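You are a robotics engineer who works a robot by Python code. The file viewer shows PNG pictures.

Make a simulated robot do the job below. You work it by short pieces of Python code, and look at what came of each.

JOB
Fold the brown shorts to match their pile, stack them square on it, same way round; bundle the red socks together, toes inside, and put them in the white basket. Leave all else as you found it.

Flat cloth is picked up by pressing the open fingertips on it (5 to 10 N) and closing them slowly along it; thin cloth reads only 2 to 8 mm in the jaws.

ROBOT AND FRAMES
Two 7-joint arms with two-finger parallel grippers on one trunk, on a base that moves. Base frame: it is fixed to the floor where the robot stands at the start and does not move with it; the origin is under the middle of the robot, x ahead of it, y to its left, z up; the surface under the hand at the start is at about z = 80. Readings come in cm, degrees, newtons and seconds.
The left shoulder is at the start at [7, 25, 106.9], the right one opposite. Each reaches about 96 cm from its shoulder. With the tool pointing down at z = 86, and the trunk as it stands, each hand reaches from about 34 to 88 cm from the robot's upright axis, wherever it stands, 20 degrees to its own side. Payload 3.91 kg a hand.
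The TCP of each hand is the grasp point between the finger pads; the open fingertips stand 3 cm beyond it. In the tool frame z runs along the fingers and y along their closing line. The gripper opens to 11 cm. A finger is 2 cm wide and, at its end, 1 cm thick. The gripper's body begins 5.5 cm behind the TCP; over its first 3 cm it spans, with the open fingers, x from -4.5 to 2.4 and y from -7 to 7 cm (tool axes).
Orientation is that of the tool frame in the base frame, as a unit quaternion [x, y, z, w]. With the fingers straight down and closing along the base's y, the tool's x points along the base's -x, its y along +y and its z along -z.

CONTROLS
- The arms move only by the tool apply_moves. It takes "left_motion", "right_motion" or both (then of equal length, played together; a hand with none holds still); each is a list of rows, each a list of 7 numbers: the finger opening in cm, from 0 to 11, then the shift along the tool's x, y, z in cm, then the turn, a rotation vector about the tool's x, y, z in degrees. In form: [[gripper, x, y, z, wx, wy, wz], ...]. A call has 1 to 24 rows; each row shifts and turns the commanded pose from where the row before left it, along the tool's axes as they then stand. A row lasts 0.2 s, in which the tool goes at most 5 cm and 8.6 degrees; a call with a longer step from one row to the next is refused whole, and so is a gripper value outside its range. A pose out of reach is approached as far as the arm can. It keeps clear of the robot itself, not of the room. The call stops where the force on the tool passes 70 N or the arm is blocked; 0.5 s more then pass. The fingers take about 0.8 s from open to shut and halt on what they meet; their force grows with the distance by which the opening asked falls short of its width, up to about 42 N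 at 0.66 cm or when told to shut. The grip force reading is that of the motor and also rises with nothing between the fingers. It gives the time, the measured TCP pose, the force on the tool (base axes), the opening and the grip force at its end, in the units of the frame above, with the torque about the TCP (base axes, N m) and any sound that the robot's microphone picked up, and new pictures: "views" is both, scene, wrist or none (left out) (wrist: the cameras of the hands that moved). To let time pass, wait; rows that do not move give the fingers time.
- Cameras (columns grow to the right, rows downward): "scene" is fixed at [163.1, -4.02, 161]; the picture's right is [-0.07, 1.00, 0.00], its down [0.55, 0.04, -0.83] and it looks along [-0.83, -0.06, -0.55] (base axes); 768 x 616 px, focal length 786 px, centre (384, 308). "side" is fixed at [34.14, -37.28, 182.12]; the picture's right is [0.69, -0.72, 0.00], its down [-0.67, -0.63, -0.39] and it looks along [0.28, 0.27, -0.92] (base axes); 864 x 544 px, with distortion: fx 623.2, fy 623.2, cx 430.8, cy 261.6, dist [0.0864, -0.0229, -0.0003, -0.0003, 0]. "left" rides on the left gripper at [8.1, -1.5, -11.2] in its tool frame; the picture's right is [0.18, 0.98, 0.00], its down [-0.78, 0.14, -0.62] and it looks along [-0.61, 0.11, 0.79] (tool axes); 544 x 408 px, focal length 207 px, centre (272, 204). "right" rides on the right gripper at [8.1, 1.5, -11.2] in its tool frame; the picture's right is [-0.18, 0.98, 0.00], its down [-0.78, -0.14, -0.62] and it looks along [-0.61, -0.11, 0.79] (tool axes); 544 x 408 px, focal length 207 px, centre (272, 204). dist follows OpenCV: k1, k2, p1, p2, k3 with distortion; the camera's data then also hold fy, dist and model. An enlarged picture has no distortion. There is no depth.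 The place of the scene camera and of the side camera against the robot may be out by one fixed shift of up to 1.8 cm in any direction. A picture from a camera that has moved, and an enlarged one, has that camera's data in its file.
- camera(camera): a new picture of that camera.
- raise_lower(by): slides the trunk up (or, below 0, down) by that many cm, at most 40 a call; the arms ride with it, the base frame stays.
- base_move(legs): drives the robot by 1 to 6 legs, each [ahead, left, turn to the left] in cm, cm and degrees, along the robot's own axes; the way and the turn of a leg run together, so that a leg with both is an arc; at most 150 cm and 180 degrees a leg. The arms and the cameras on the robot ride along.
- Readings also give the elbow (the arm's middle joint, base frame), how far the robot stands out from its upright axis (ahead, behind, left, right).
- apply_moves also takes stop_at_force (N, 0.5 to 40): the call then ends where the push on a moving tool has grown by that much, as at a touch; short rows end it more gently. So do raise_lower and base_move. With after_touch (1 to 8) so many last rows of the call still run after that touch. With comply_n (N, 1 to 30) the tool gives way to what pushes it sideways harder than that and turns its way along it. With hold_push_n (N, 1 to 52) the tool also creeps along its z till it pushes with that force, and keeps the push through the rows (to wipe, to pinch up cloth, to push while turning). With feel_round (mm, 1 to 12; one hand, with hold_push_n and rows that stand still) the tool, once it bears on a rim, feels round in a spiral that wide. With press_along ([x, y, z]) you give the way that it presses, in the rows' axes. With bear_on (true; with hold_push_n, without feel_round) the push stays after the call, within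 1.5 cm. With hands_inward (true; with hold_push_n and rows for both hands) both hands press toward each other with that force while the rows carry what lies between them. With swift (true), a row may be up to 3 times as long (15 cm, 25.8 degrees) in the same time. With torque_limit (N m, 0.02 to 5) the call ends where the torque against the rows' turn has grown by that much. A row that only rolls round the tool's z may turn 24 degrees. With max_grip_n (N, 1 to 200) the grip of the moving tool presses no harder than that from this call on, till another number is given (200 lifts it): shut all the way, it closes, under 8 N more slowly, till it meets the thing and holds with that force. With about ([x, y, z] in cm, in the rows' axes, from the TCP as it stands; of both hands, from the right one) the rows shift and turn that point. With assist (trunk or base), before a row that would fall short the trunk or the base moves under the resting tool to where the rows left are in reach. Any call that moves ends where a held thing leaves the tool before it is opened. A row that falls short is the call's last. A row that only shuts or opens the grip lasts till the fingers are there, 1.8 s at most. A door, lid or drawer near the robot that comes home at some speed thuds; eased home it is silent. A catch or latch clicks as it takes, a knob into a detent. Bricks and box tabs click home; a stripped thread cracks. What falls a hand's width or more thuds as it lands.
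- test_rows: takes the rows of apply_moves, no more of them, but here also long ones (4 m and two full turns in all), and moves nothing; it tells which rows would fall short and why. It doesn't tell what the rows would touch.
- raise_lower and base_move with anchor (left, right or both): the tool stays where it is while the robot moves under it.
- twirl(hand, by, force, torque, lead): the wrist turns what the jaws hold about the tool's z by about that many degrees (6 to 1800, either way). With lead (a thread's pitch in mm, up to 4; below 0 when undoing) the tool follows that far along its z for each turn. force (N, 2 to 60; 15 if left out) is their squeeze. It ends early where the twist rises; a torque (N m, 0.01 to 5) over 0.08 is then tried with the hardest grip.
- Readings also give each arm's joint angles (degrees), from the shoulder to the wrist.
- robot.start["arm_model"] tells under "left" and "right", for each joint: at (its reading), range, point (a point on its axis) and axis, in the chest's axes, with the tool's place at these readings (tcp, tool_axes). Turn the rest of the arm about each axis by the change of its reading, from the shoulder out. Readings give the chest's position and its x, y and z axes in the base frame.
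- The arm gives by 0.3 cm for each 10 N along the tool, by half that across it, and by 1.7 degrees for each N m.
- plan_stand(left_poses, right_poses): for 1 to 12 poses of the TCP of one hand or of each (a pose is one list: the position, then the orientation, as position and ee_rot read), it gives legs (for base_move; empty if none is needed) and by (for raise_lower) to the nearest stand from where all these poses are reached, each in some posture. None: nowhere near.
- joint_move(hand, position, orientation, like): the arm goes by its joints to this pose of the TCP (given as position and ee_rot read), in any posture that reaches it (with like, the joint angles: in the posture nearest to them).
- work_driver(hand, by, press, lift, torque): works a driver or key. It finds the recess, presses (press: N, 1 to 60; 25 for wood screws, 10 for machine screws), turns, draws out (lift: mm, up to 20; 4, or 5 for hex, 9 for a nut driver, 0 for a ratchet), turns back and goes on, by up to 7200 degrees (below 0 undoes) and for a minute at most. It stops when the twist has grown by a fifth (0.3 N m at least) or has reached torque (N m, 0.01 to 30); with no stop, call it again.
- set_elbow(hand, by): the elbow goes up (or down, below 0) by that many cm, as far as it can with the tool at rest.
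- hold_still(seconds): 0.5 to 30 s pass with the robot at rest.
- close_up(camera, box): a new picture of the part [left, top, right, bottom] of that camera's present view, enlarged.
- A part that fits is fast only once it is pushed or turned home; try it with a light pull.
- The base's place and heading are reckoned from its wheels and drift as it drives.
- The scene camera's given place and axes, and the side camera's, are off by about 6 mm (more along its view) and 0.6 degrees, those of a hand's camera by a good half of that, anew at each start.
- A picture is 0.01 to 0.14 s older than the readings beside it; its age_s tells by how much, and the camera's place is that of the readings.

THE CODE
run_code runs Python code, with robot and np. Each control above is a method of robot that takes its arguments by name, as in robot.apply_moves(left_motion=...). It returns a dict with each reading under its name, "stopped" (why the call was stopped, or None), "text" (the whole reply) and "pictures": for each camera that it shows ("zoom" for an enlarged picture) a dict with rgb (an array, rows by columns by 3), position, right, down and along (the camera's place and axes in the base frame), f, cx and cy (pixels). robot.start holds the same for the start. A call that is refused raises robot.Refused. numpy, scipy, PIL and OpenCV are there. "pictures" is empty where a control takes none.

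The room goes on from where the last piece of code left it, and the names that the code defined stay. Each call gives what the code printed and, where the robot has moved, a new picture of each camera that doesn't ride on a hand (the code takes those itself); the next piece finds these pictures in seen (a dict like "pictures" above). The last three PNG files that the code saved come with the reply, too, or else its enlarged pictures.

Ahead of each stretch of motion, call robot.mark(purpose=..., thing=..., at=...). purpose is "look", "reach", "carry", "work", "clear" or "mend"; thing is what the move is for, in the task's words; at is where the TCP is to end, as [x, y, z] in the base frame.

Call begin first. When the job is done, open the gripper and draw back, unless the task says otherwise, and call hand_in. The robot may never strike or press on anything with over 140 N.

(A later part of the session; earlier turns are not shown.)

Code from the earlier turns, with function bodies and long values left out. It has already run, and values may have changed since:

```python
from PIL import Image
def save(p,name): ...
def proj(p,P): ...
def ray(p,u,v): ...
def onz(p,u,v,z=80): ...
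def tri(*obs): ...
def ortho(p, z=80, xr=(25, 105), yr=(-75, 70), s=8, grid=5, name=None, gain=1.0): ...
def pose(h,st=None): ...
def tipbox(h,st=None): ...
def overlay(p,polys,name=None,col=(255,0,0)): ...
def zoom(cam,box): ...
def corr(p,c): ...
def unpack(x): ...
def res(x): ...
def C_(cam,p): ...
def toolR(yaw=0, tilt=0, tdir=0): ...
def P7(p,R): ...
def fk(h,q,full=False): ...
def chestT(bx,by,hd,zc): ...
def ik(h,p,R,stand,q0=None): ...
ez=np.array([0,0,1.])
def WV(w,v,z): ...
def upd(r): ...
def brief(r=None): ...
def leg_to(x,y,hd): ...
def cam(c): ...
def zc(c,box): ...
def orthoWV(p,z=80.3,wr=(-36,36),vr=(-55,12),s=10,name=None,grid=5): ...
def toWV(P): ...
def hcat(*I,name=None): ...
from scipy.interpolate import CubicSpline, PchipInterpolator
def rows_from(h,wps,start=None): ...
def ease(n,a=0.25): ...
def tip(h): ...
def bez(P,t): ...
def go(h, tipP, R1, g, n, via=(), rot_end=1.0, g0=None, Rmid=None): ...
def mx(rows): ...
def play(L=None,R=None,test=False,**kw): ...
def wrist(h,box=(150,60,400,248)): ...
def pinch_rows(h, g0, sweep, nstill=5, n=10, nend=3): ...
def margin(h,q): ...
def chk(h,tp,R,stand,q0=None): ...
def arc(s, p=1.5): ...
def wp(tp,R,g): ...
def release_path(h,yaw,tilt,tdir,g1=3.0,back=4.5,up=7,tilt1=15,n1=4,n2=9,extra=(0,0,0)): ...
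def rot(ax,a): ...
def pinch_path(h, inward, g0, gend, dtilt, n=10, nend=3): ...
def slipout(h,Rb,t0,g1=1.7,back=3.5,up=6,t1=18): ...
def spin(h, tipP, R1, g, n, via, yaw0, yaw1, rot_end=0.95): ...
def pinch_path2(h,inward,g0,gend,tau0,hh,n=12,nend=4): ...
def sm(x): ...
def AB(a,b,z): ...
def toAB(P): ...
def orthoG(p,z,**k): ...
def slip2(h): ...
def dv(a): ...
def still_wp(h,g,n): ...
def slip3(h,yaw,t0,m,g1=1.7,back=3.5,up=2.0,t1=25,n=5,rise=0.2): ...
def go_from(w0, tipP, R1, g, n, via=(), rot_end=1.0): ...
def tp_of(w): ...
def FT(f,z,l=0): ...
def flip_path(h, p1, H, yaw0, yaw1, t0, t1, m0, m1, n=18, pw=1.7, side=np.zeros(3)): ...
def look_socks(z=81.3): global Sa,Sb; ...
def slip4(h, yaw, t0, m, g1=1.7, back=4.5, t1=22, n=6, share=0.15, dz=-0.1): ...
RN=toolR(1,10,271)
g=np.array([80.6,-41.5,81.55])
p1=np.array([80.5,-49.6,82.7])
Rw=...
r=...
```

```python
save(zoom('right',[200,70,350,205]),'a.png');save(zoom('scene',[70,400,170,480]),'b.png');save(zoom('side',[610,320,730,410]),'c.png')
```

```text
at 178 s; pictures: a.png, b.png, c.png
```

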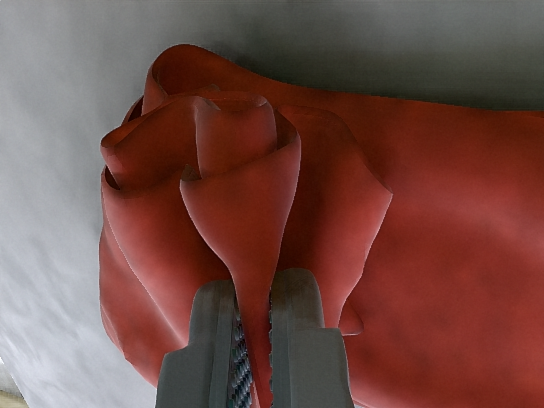

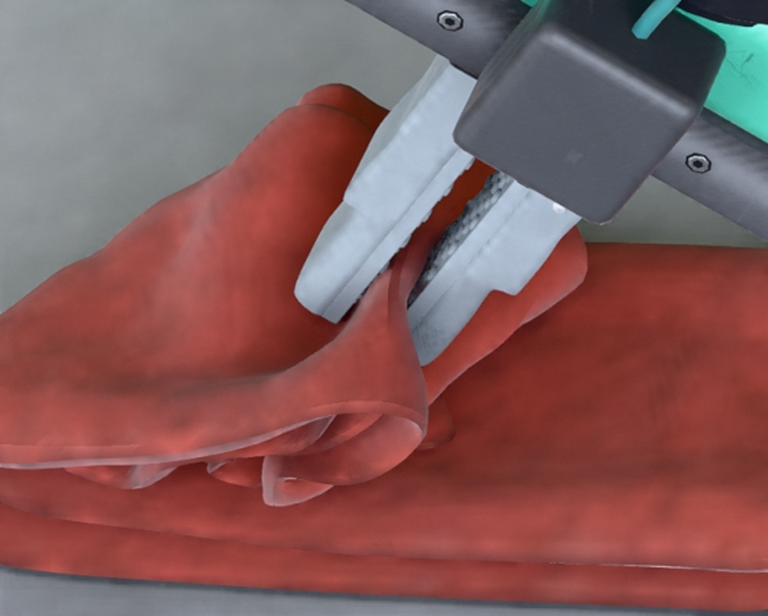

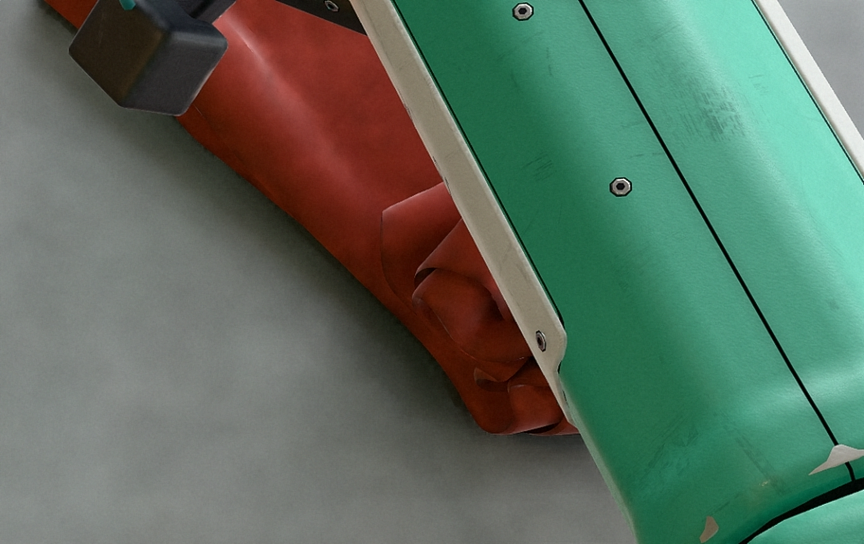

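```python
p1=np.array([80.2,-58.0,89.3])
Rw=go('right',p1,toolR(1,30,271),0,12,via=[np.array([80.5,-51,88])],g0=0)
r=play(None,Rw,test=True)
robot.mark(purpose='mend',thing='toe of the red socks that points outward',at=list(map(float,Rw[-1][0])))
if 'every row' in r['text']:
    r=play(None,Rw);save(wrist('right',(150,30,450,255)),'a.png');Sb=zc('scene',[0,350,240,542]);save(Sb,'b.png');Sa=zc('side',[590,280,790,440]);save(Sa,'c.png')
```

```text
{'right_motion': (np.float64(1.2), np.float64(0.82))}
every row is in reach
left tip [64.09 -7.93 97.02] z-ax [ 0.   -0.01 -1.  ] x-ax [ 0.    1.   -0.01] F [0.0, 0.1, 0.2] open 2.94 gf 0.1 q [122.4, 57.7, -111.3, 110.4, 107.8, -90.0, -40.4]
right tip [ 80.08 -58.13  89.3 ] z-ax [ 0.01 -0.5  -0.87] x-ax [-1.   -0.02  0.  ] F [0.5, -2.1, -0.8] open 0.7 gf 14.5 q [107.9, 17.1, -116.9, 75.2, -86.4, 97.7, -129.0]
base [10.9, -38.56, -0.4] chest [11.68, -38.54, 106.67] t 181.5 stopped None
at 182 s; pictures: scene, side, a.png, b.png, c.png
```

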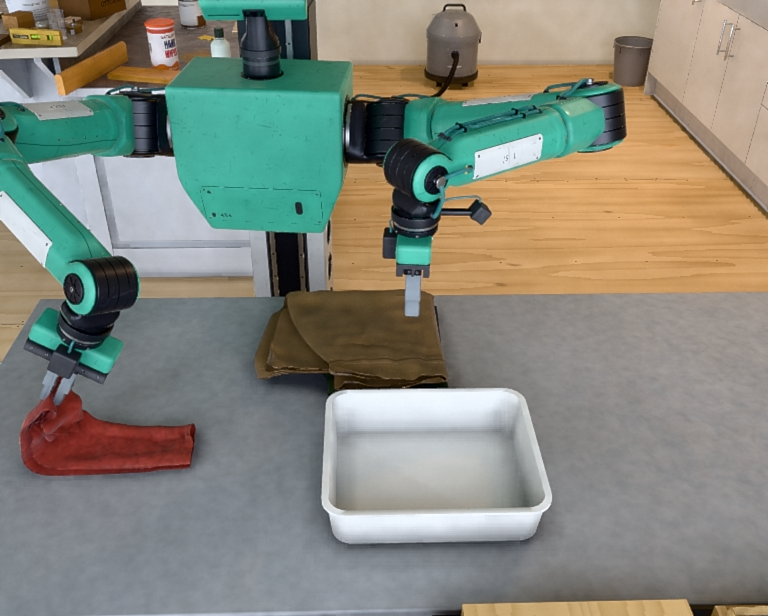

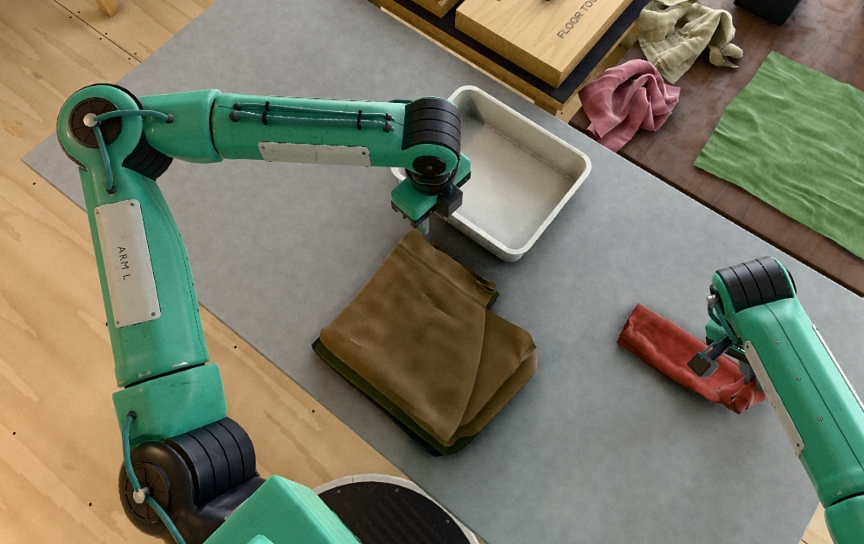

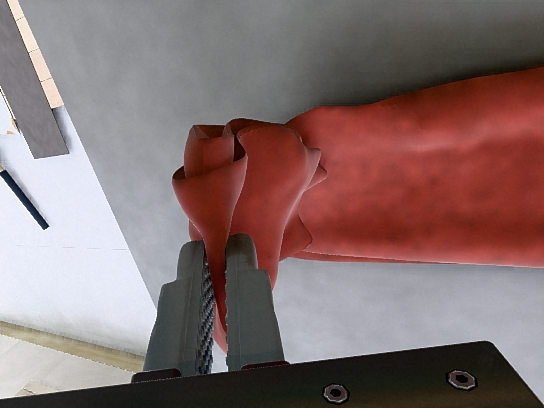

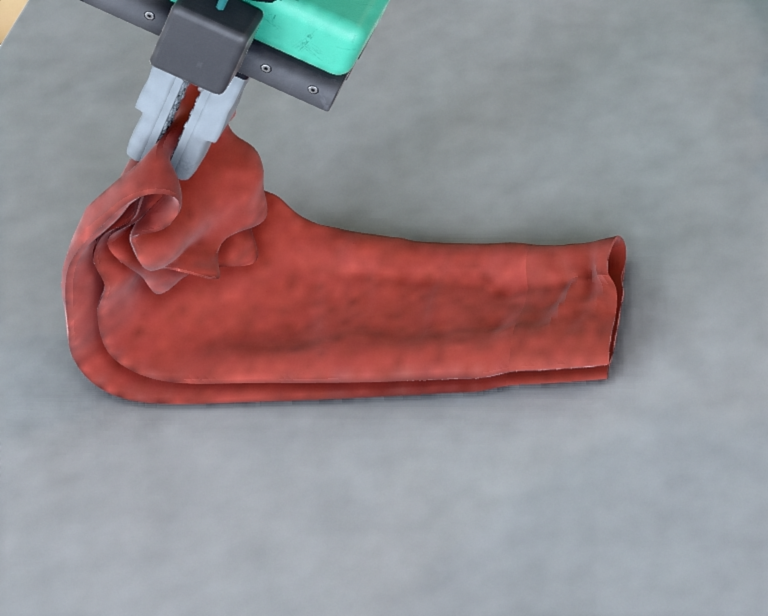

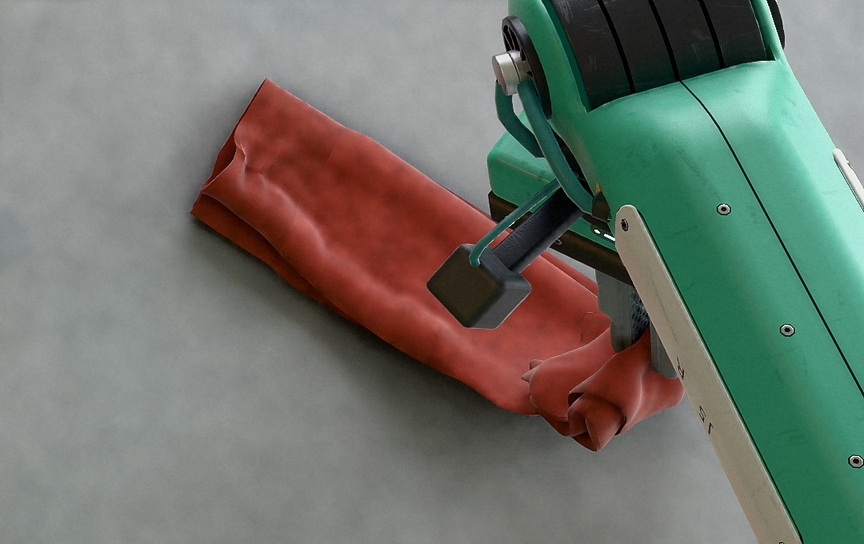

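```python
kw=dict(z=80.9,xr=(66,92),yr=(-66,-32),s=18,grid=2);hcat(ortho(Sa,**kw),ortho(Sb,**kw),name='a.png')
wr_=wrist('right',(150,30,450,255))
print(tri((Sb,255,262),(Sa,522,377),(wr_,327,176)),tri((Sb,216,277),(Sa,600,316),(wr_,312,243)))
p0=tip('right')
key=np.array([(p0[1],p0[2],30),(-59.0,88.4,48),(-58.6,86.9,54),(-55.8,84.9,54),(-52.6,83.4,52)])
sp=PchipInterpolator([0,0.3,0.48,0.74,1],key)
Rw=[]
for s in ease(18,0.15):
    y,z,t=sp(s);Rw.append(wp([80.15,y,z],toolR(1+4*s,t,271+4*s),0))
r=play(None,Rw,test=True)
```

```text
(array([ 79.  , -55.59,  81.99]), [0.03, 0.24, 0.24]) (array([ 82.29, -55.86,  84.04]), [0.23, 0.54, 0.47])
{'right_motion': (np.float64(0.94), np.float64(4.09))}
every row is in reach
at 182 s; pictures: scene, side, a.png
```

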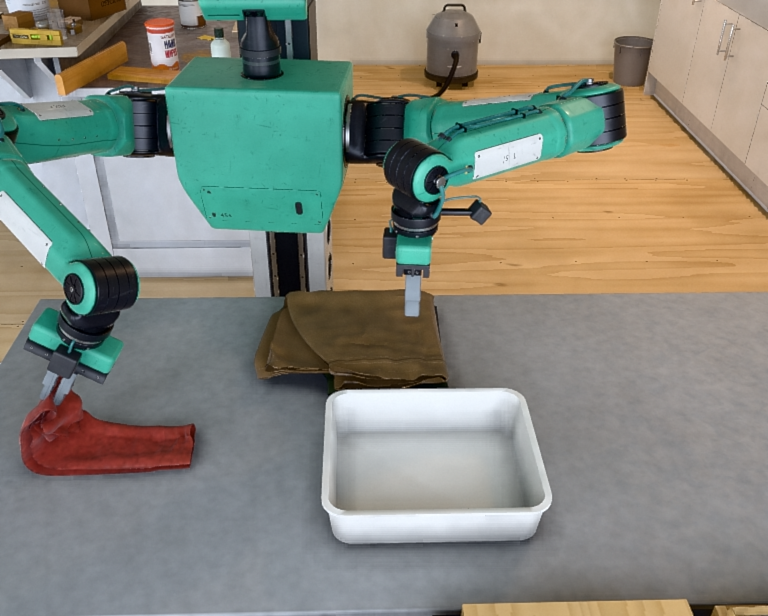

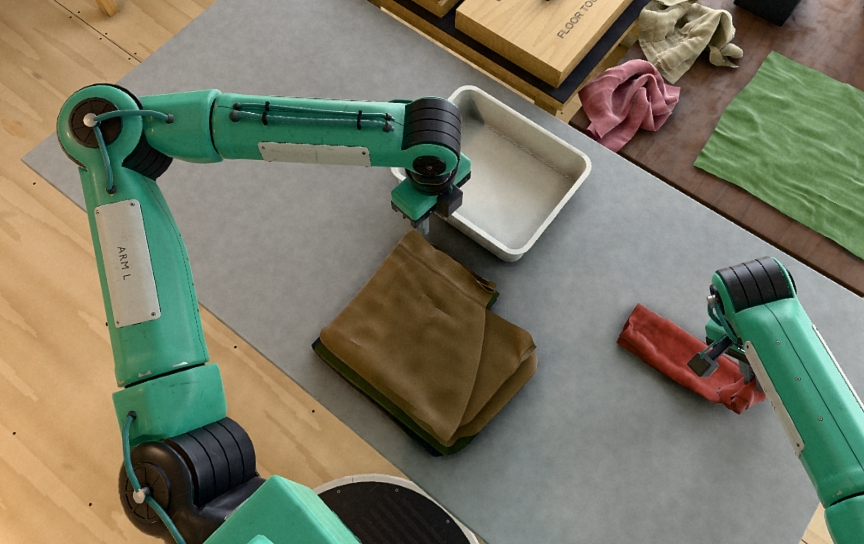

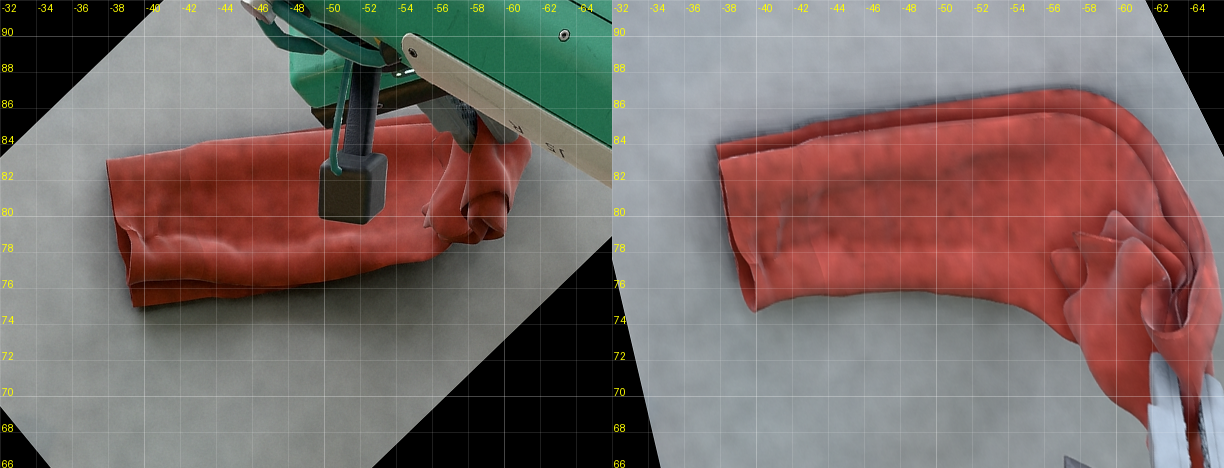

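```python
key=np.array([(p0[0],p0[1],p0[2],30),(80.3,-59.3,89.0,50),(80.5,-58.6,87.8,54),(80.6,-55.4,85.6,54),(80.5,-52.6,83.4,52)])
sp=PchipInterpolator([0,0.3,0.45,0.72,1],key)
Rw=[]
for s in ease(18,0.15):
    x,y,z,t=sp(s);Rw.append(wp([x,y,z],toolR(1+6*s,t,271+6*s),0))
r=play(None,Rw,test=True)
robot.mark(purpose='mend',thing='toes of the red socks, back under the roll',at=list(map(float,Rw[-1][0])))
if 'every row' in r['text']:
    r=play(None,Rw);save(wrist('right',(150,30,450,255)),'a.png');Sb=zc('scene',[20,370,220,530]);save(Sb,'b.png');Sa=zc('side',[590,280,790,440]);save(Sa,'c.png')
```

```text
{'right_motion': (np.float64(0.98), np.float64(4.77))}
every row is in reach
left tip [64.08 -7.94 97.03] z-ax [ 0.   -0.01 -1.  ] x-ax [ 0.    1.   -0.01] F [0.0, 0.0, 0.1] open 2.94 gf 0.1 q [122.4, 57.7, -111.3, 110.5, 107.8, -90.0, -40.4]
right tip [ 80.61 -52.58  83.41] z-ax [ 0.09 -0.79 -0.61] x-ax [-0.99 -0.12  0.  ] F [1.1, -2.9, -0.5] open 0.7 gf 15.0 q [100.6, -0.4, -126.0, 65.2, -95.5, 104.8, -127.4]
base [10.9, -38.56, -0.4] chest [11.68, -38.5, 106.67] t 185.7 stopped None
at 186 s; pictures: scene, side, a.png, b.png, c.png
```

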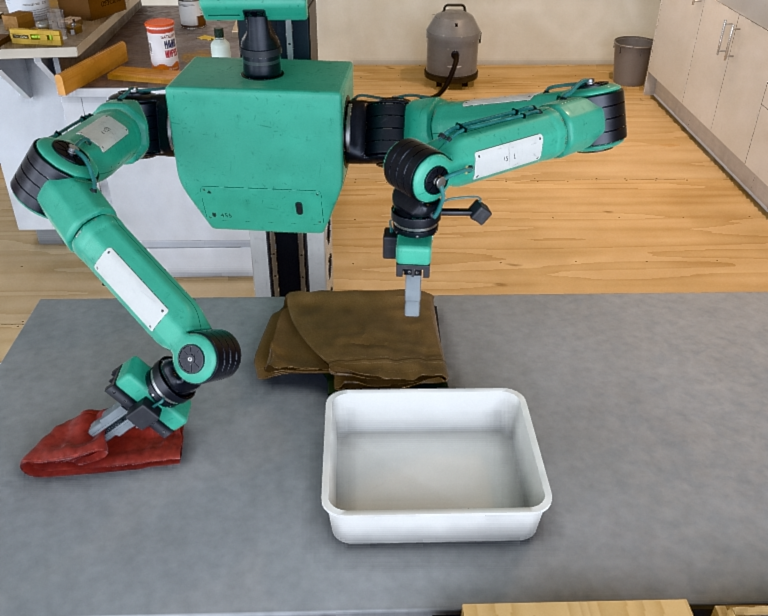

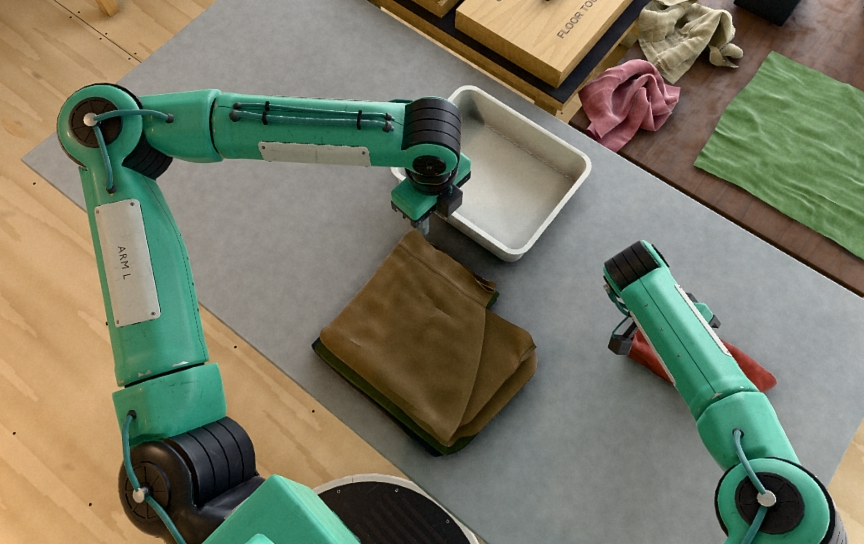

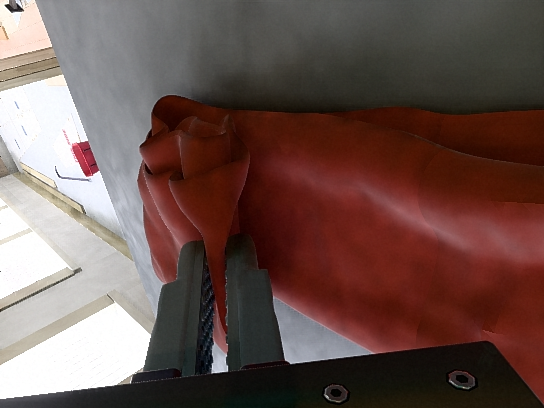

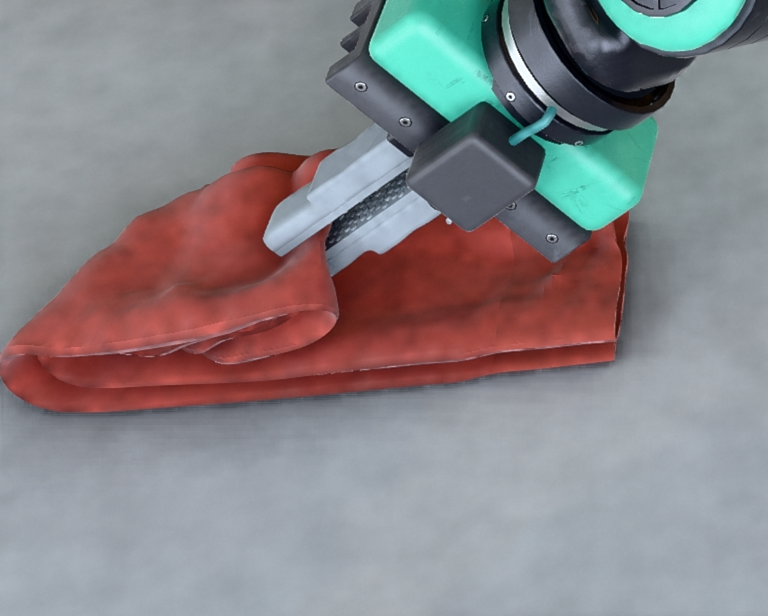

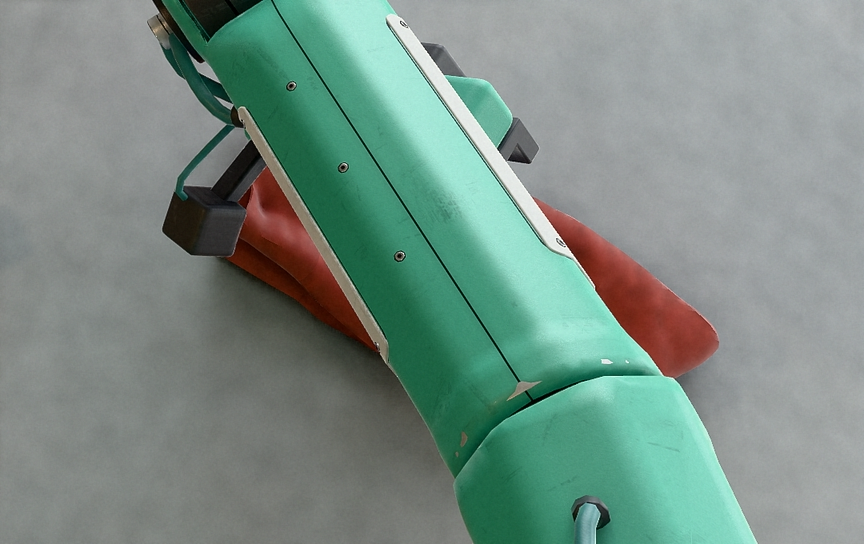

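```python
p=tip('right');d=dv(277);t0=52;nup=np.cos(np.radians(t0))*d+np.sin(np.radians(t0))*ez;g0=0.7;g1=4.2
Rw=[wp(p+nup*(g1-g0)/2*s,toolR(7,t0,277),g0+(g1-g0)*min(1,s+0.1)) for s in (0.3,0.65,1,1,1)]
q=tp_of(Rw[-1]);hr=np.array([79.3,-41.3,85.3]);RK=toolR(7,4,277)
Rw+=go_from(Rw[-1],hr,RK,4.4,12,via=[q-d*5+ez*0.3,hr+[0,-2,1]])
r=play(None,Rw,test=True)
robot.mark(purpose='reach',thing='cuffs of the red socks',at=list(map(float,Rw[-1][0])))
if 'every row' in r['text']:
    r=play(None,Rw);look_socks(81.0)
    wr_=wrist('right',(60,20,404,278));hcat(overlay(wr_,tipbox('right')),ortho(wr_,z=80.7,xr=(70,92),yr=(-64,-34),s=22,grid=1),name='a.png')
```

```text
{'right_motion': (np.float64(1.11), np.float64(4.88))}
every row is in reach
left tip [64.08 -7.94 97.03] z-ax [ 0.   -0.01 -1.  ] x-ax [ 0.    1.   -0.01] F [-0.1, -0.3, 0.2] open 2.94 gf 0.1 q [122.4, 57.7, -111.3, 110.5, 107.8, -90.0, -40.4]
right tip [ 79.18 -41.3   85.39] z-ax [ 0.01 -0.07 -1.  ] x-ax [-0.99 -0.12 -0.01] F [0.5, -0.5, -0.1] open 4.47 gf 0.1 q [99.4, 11.6, -104.1, 71.6, -80.1, 84.0, -128.9]
base [10.9, -38.56, -0.4] chest [11.68, -38.53, 106.68] t 189.7 stopped None
at 190 s; pictures: scene, side, b.png, c.png, a.png
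```

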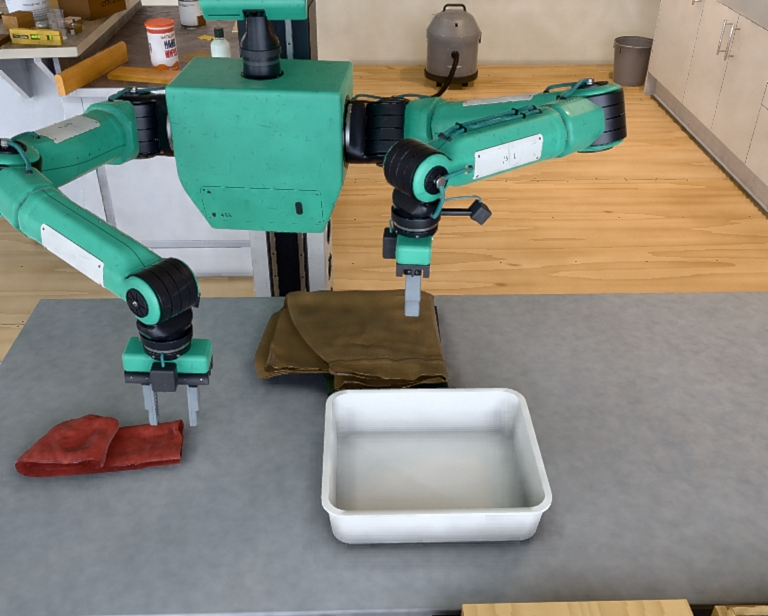

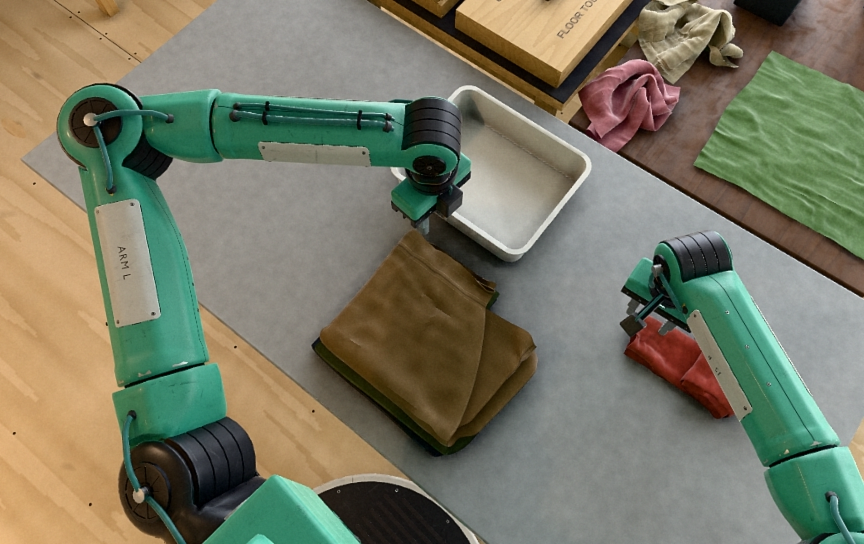

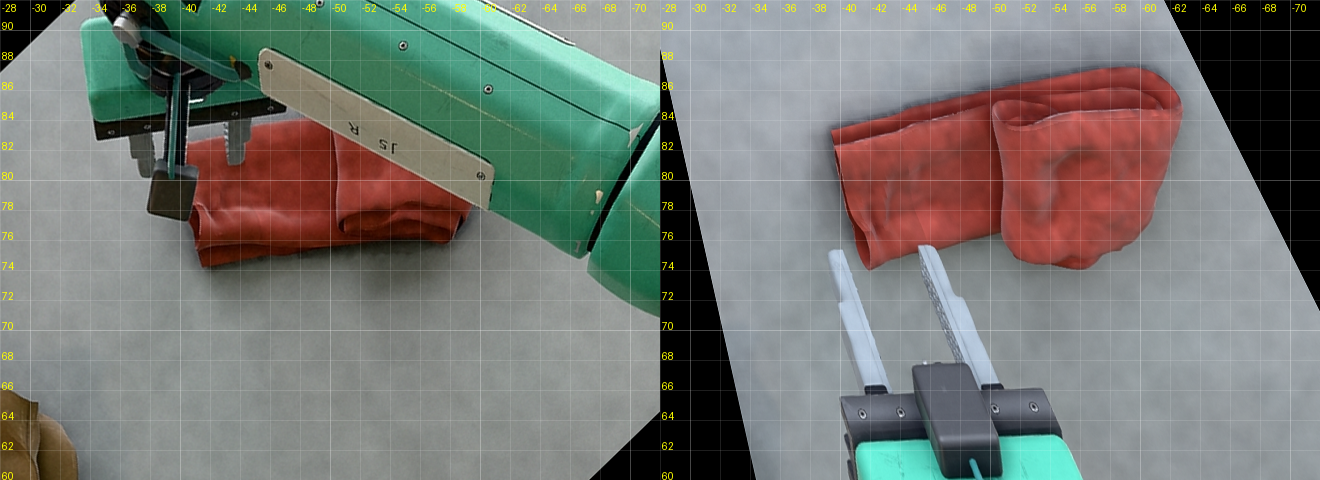

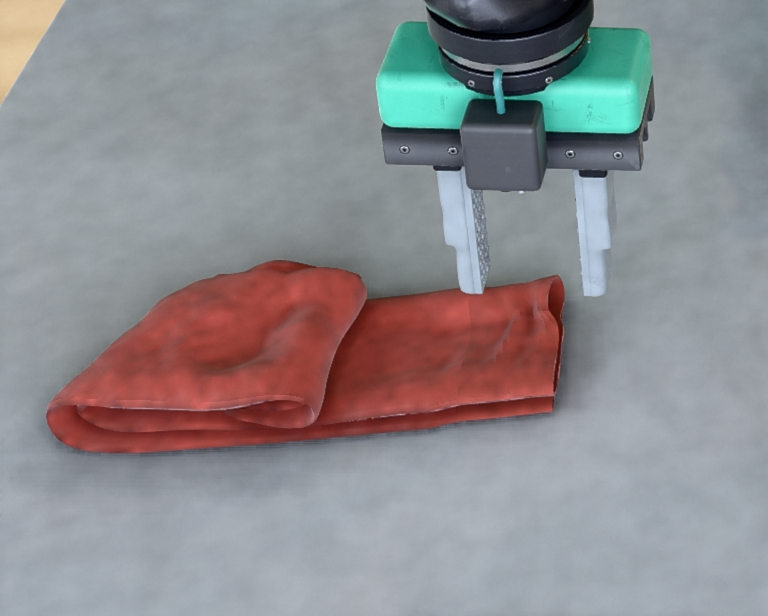

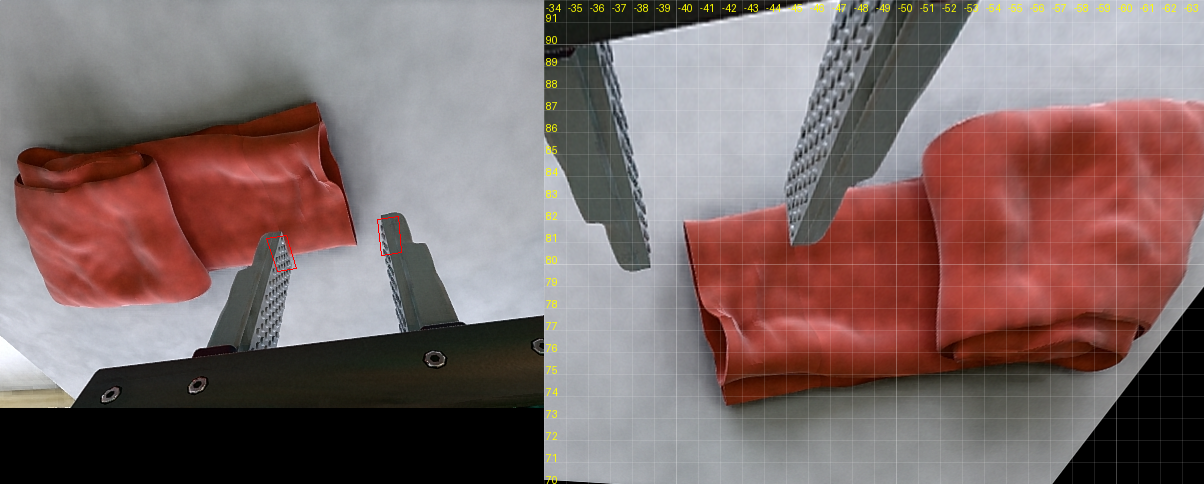

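```python
mk=283;K0=np.array([77.9,-41.15,0]);kk=dv(mk)
RK=toolR(mk-270,4,mk)
robot.mark(purpose='reach',thing='cuffs of the red socks',at=list(map(float,K0+kk*3+ez*83.2)))
r=play(None,go('right',K0+kk*1.4+ez*80.8,RK,4.2,6))
Rw=still_wp('right',4.2,5)+pinch_path2('right',kk,4.2,0.8,4,0.42,n=11)
r=play(None,Rw,hold_push_n=7)
save(wrist('right',(150,70,420,273)),'a.png');save(zoom('scene',[20,370,220,530]),'b.png')
```

```text
left tip [64.08 -7.93 97.03] z-ax [ 0.   -0.01 -1.  ] x-ax [ 0.    1.   -0.01] F [-0.1, -0.1, 0.2] open 2.94 gf 0.0 q [122.4, 57.7, -111.3, 110.5, 107.8, -90.0, -40.4]
right tip [ 78.22 -42.5   80.8 ] z-ax [ 0.01 -0.07 -1.  ] x-ax [-0.97 -0.23  0.  ] F [0.6, -0.7, 0.1] open 4.16 gf 0.0 q [96.2, 13.5, -105.7, 74.9, -83.2, 80.7, -133.2]
base [10.9, -38.56, -0.4] chest [11.68, -38.53, 106.68] t 191.4 stopped None
left tip [64.04 -7.92 97.05] z-ax [ 0.   -0.01 -1.  ] x-ax [ 0.    1.   -0.01] F [0.0, -0.1, 0.3] open 2.94 gf 0.0 q [122.3, 57.7, -111.3, 110.4, 107.8, -90.0, -40.4]
right tip [ 78.61 -44.15  80.13] z-ax [ 0.04 -0.21 -0.98] x-ax [-0.97 -0.23  0.01] F [-0.4, 0.6, 7.6] open 0.44 gf 30.5 q [97.1, 11.0, -109.3, 73.7, -86.5, 84.4, -131.9]
base [10.9, -38.56, -0.4] chest [11.59, -38.5, 106.7] t 195.5 stopped None
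at 196 s; pictures: scene, side, a.png, b.png
```

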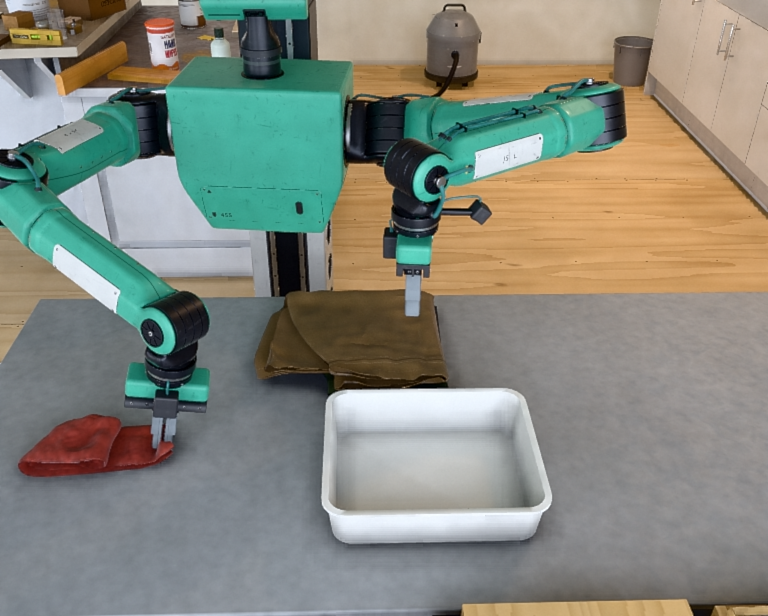

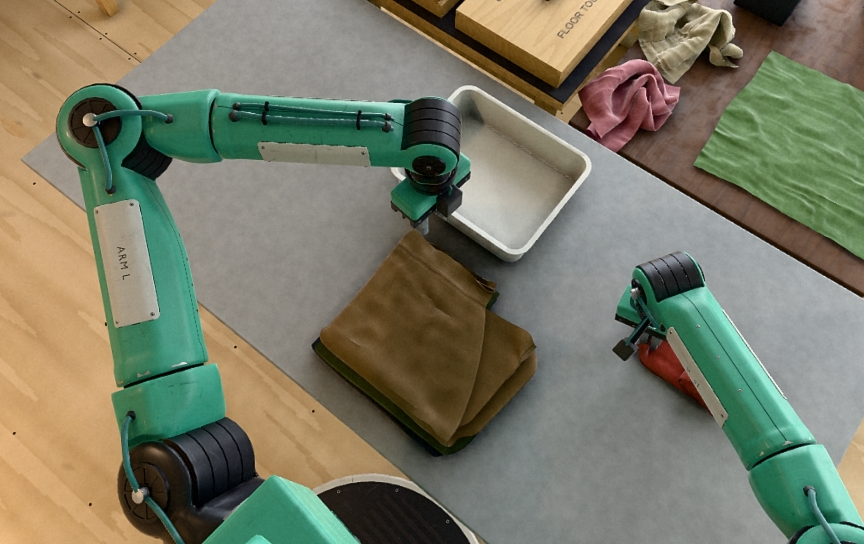

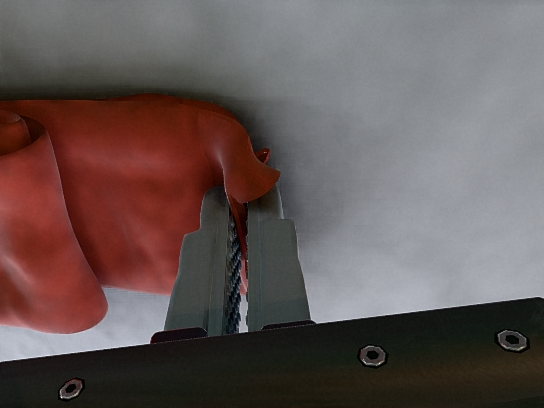

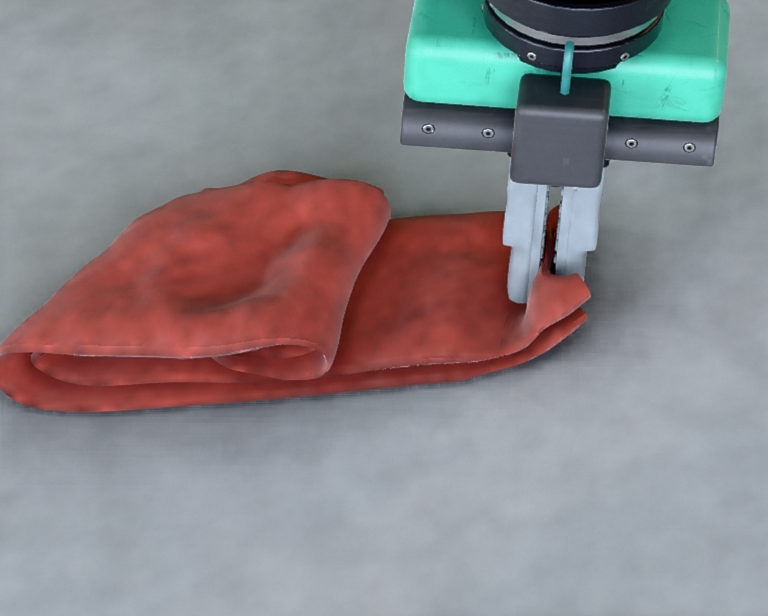

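```python
p0=tip('right')
key=np.array([(0,p0[2]),(0.8,83.2),(3,85.8),(6,87.1),(8.8,86.6),(11,85.1),(12.1,84.2)])
Ls=np.concatenate([[0],np.cumsum(np.linalg.norm(np.diff(key,axis=0),axis=1))]);sp=PchipInterpolator(Ls/Ls[-1],key)
Rw=[]
for s in ease(20,0.2):
    d_,z=sp(s);q=p0+dv(283-4.5*s)*d_;q[2]=z;m=283-10*s
    Rw.append(wp(q,toolR(m-270,12-60*s,m),0))
r=play(None,Rw,test=True)
robot.mark(purpose='work',thing='wrap the cuffs over the rolled red socks',at=list(map(float,Rw[-1][0])))
if 'every row' in r['text']:
    r=play(None,Rw);save(wrist('right',(130,30,430,255)),'a.png');Sb=zc('scene',[0,370,200,530]);save(Sb,'b.png');Sa=zc('side',[620,300,820,460]);save(Sa,'c.png')
```

```text
{'right_motion': (np.float64(1.18), np.float64(3.56))}
every row is in reach
left tip [64.09 -8.03 97.06] z-ax [ 0.   -0.01 -1.  ] x-ax [ 0.    1.   -0.01] F [-0.1, 0.0, 0.1] open 2.94 gf 0.1 q [122.2, 57.8, -111.4, 110.5, 107.6, -89.8, -40.4]
right tip [ 80.35 -56.17  84.  ] z-ax [-0.04  0.74 -0.67] x-ax [-1.   -0.05 -0.  ] F [0.4, 2.3, 1.5] open 0.44 gf 29.3 q [78.1, 43.1, -82.0, 74.5, -53.3, 67.8, -162.6]
base [10.9, -38.56, -0.4] chest [11.65, -38.63, 106.93] t 200.4 stopped None
at 202 s; pictures: scene, side, a.png, b.png, c.png
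```

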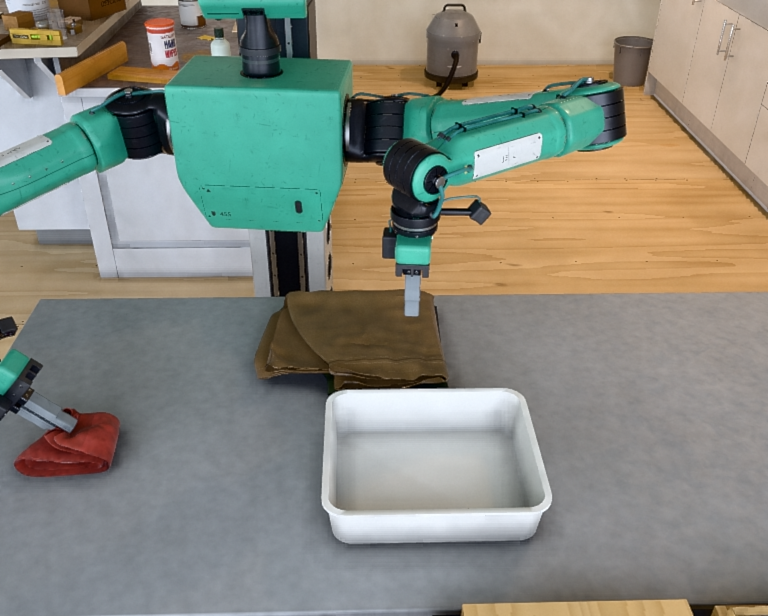

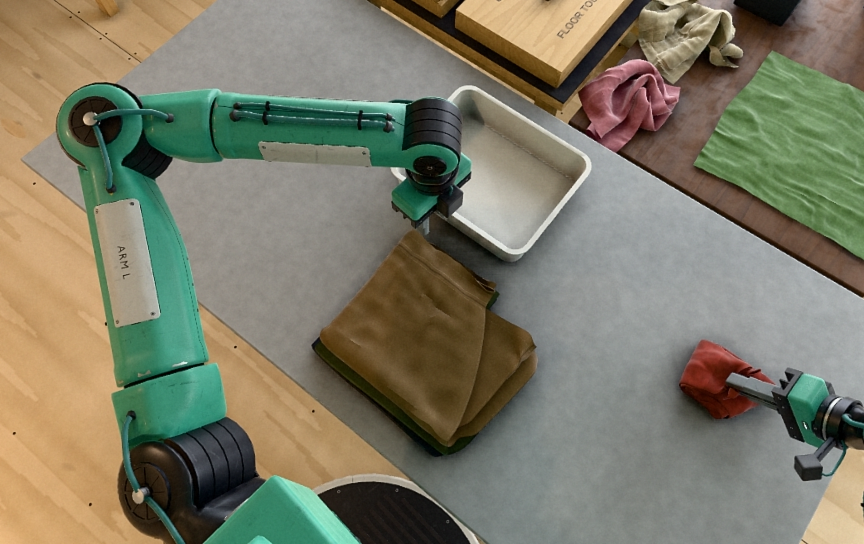

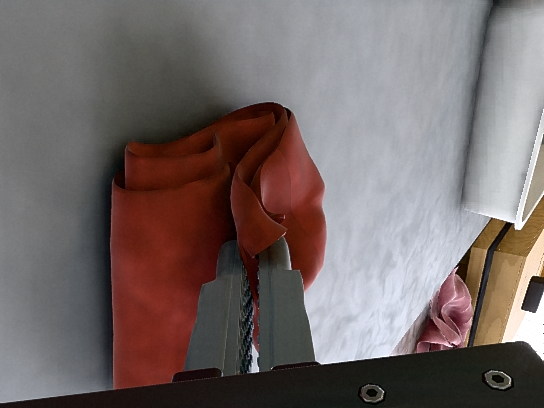

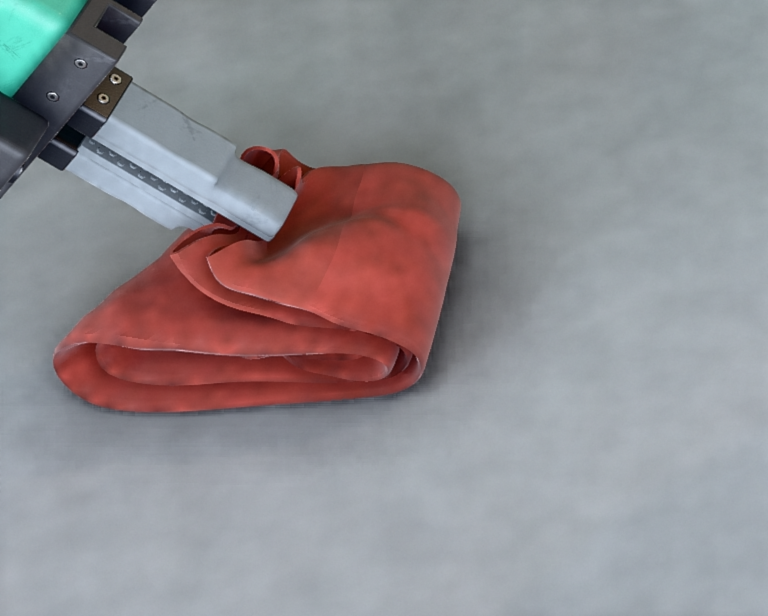

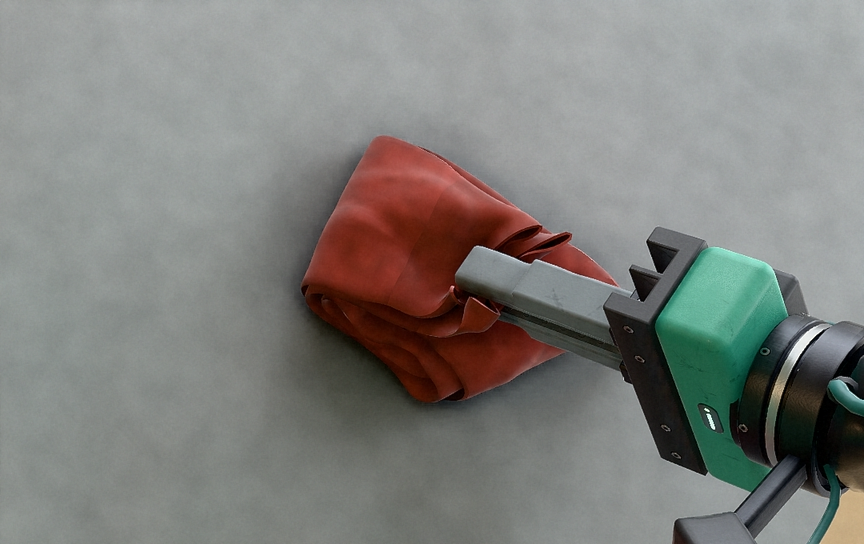

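```python
Rw=slip4('right',3,48,93,g1=2.0,back=4.0,t1=30,share=0.6,dz=-0.3)
Rw+=go_from(Rw[-1],np.array([78,-66,92.]),toolR(-15,5,93),4,9,via=[tp_of(Rw[-1])+[0,-2,3]])
r=play(None,Rw,test=True)
robot.mark(purpose='clear',thing='bundle of red socks',at=list(map(float,Rw[-1][0])))
if 'every row' in r['text']:
    r=play(None,Rw);save(wrist('right',(200,20,500,245)),'a.png');Sb=zc('scene',[0,370,200,530]);save(Sb,'b.png');Sa=zc('side',[620,300,820,460])
    kw=dict(z=82.5,xr=(70,92),yr=(-68,-44),s=22,grid=2);hcat(ortho(Sa,**kw),ortho(Sb,**kw),name='c.png')
```

```text
{'right_motion': (np.float64(1.27), np.float64(4.17))}
every row is in reach
left tip [64.09 -8.02 97.06] z-ax [ 0.   -0.01 -1.  ] x-ax [ 0.    1.   -0.01] F [-0.1, -0.1, 0.2] open 2.94 gf 0.1 q [122.2, 57.7, -111.3, 110.5, 107.6, -89.9, -40.4]
right tip [ 78.04 -66.03  91.99] z-ax [ 0.    0.09 -1.  ] x-ax [-0.97  0.25  0.02] F [0.4, 0.1, 0.1] open 4.03 gf 0.1 q [102.3, 43.5, -98.2, 83.7, -77.6, 87.9, -125.8]
base [10.9, -38.56, -0.4] chest [11.62, -38.63, 106.85] t 209.6 stopped None
at 210 s; pictures: scene, side, a.png, b.png, c.png
```

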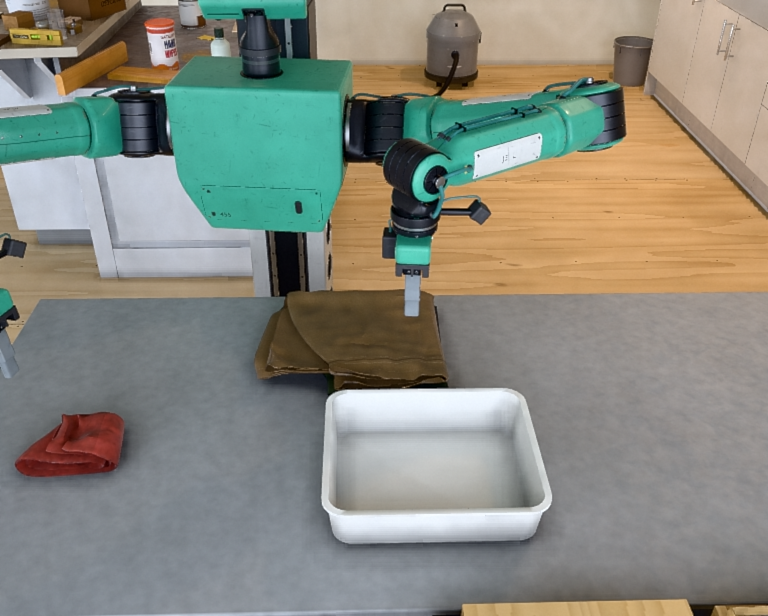

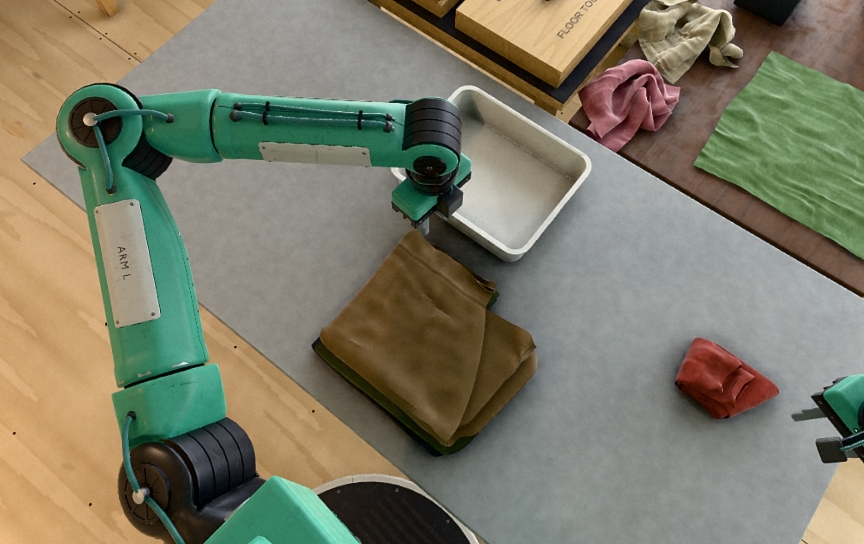

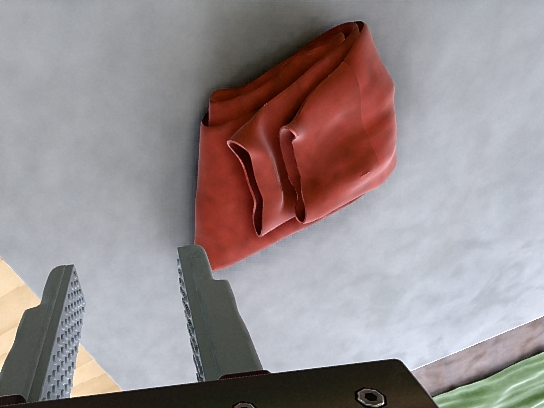

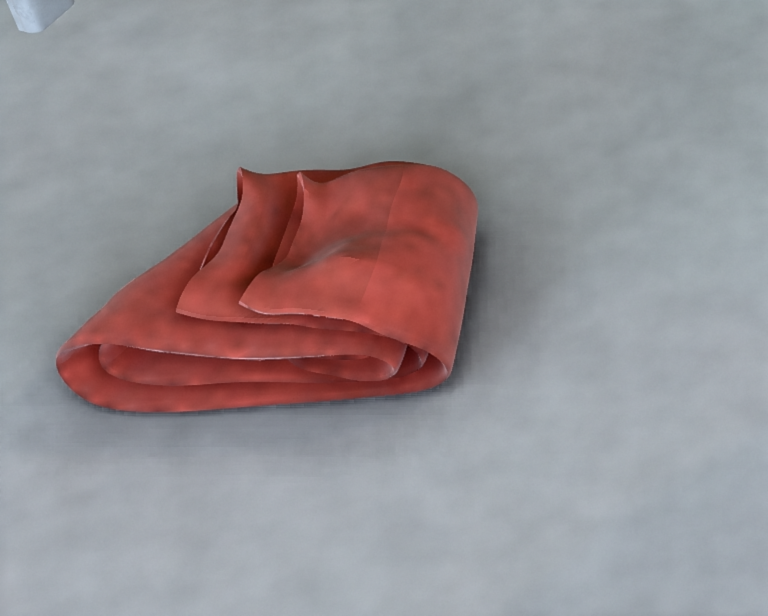

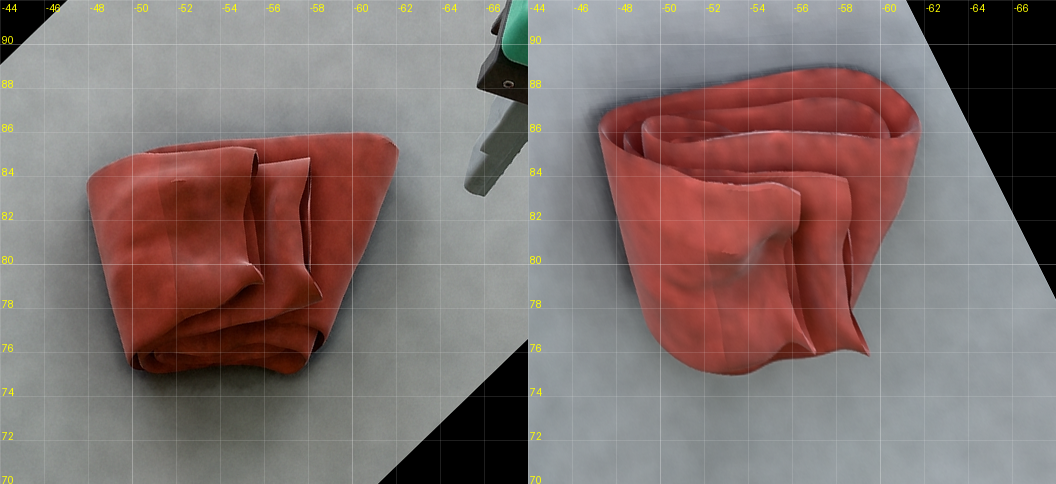

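```python
mb=282;bb=dv(mb);B0=np.array([79.6,-49.3,0])
RBs=toolR(mb-270,14,mb);hl=B0+bb*2.0+ez*87.5
Lw=go('left',hl,RBs,5.8,18,via=[np.array([76,-40,97.])],rot_end=0.9)
Rw=go('right',np.array([58,-72,99.]),toolR(-30),6,18)
r=play(Lw,Rw,test=True)
Ba=zc('side',[370,70,610,280]);Bb=zc('scene',[305,370,565,578])
kw=dict(xr=(68,102),yr=(-22,16),s=10,grid=2)
Image.fromarray(np.vstack([np.asarray(hcat(ortho(Ba,z=z_,**kw),ortho(Bb,z=z_,**kw))) for z_ in (87,80.5)])).save('c.png')
robot.mark(purpose='reach',thing='bundle of red socks',at=list(map(float,Lw[-1][0])))
if 'every row' in r['text']:
    r=play(Lw,Rw);wl=wrist('left',(100,20,444,278))
    hcat(overlay(wl,tipbox('left')),ortho(wl,z=81.8,xr=(70,92),yr=(-66,-42),s=22,grid=1),name='a.png')
```

```text
{'left_motion': (np.float64(3.2), np.float64(7.75)), 'right_motion': (np.float64(1.49), np.float64(1.09))}
every row is in reach
left tip [ 79.98 -51.24  87.21] z-ax [ 0.05 -0.23 -0.97] x-ax [-0.98 -0.21  0.  ] F [-0.2, 0.2, 0.0] open 5.64 gf 0.0 q [105.9, -1.8, -115.6, 61.1, 122.9, -63.4, 66.3]
right tip [ 57.97 -71.96  99.04] z-ax [-0.01  0.   -1.  ] x-ax [-0.86  0.51  0.01] F [0.5, -0.3, 0.2] open 5.93 gf 0.0 q [115.6, 66.4, -96.4, 118.5, -72.6, 100.1, -96.8]
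base [10.9, -38.56, -0.4] chest [11.66, -38.82, 106.71] t 213.8 stopped None
at 214 s; pictures: scene, side, c.png, a.png
```

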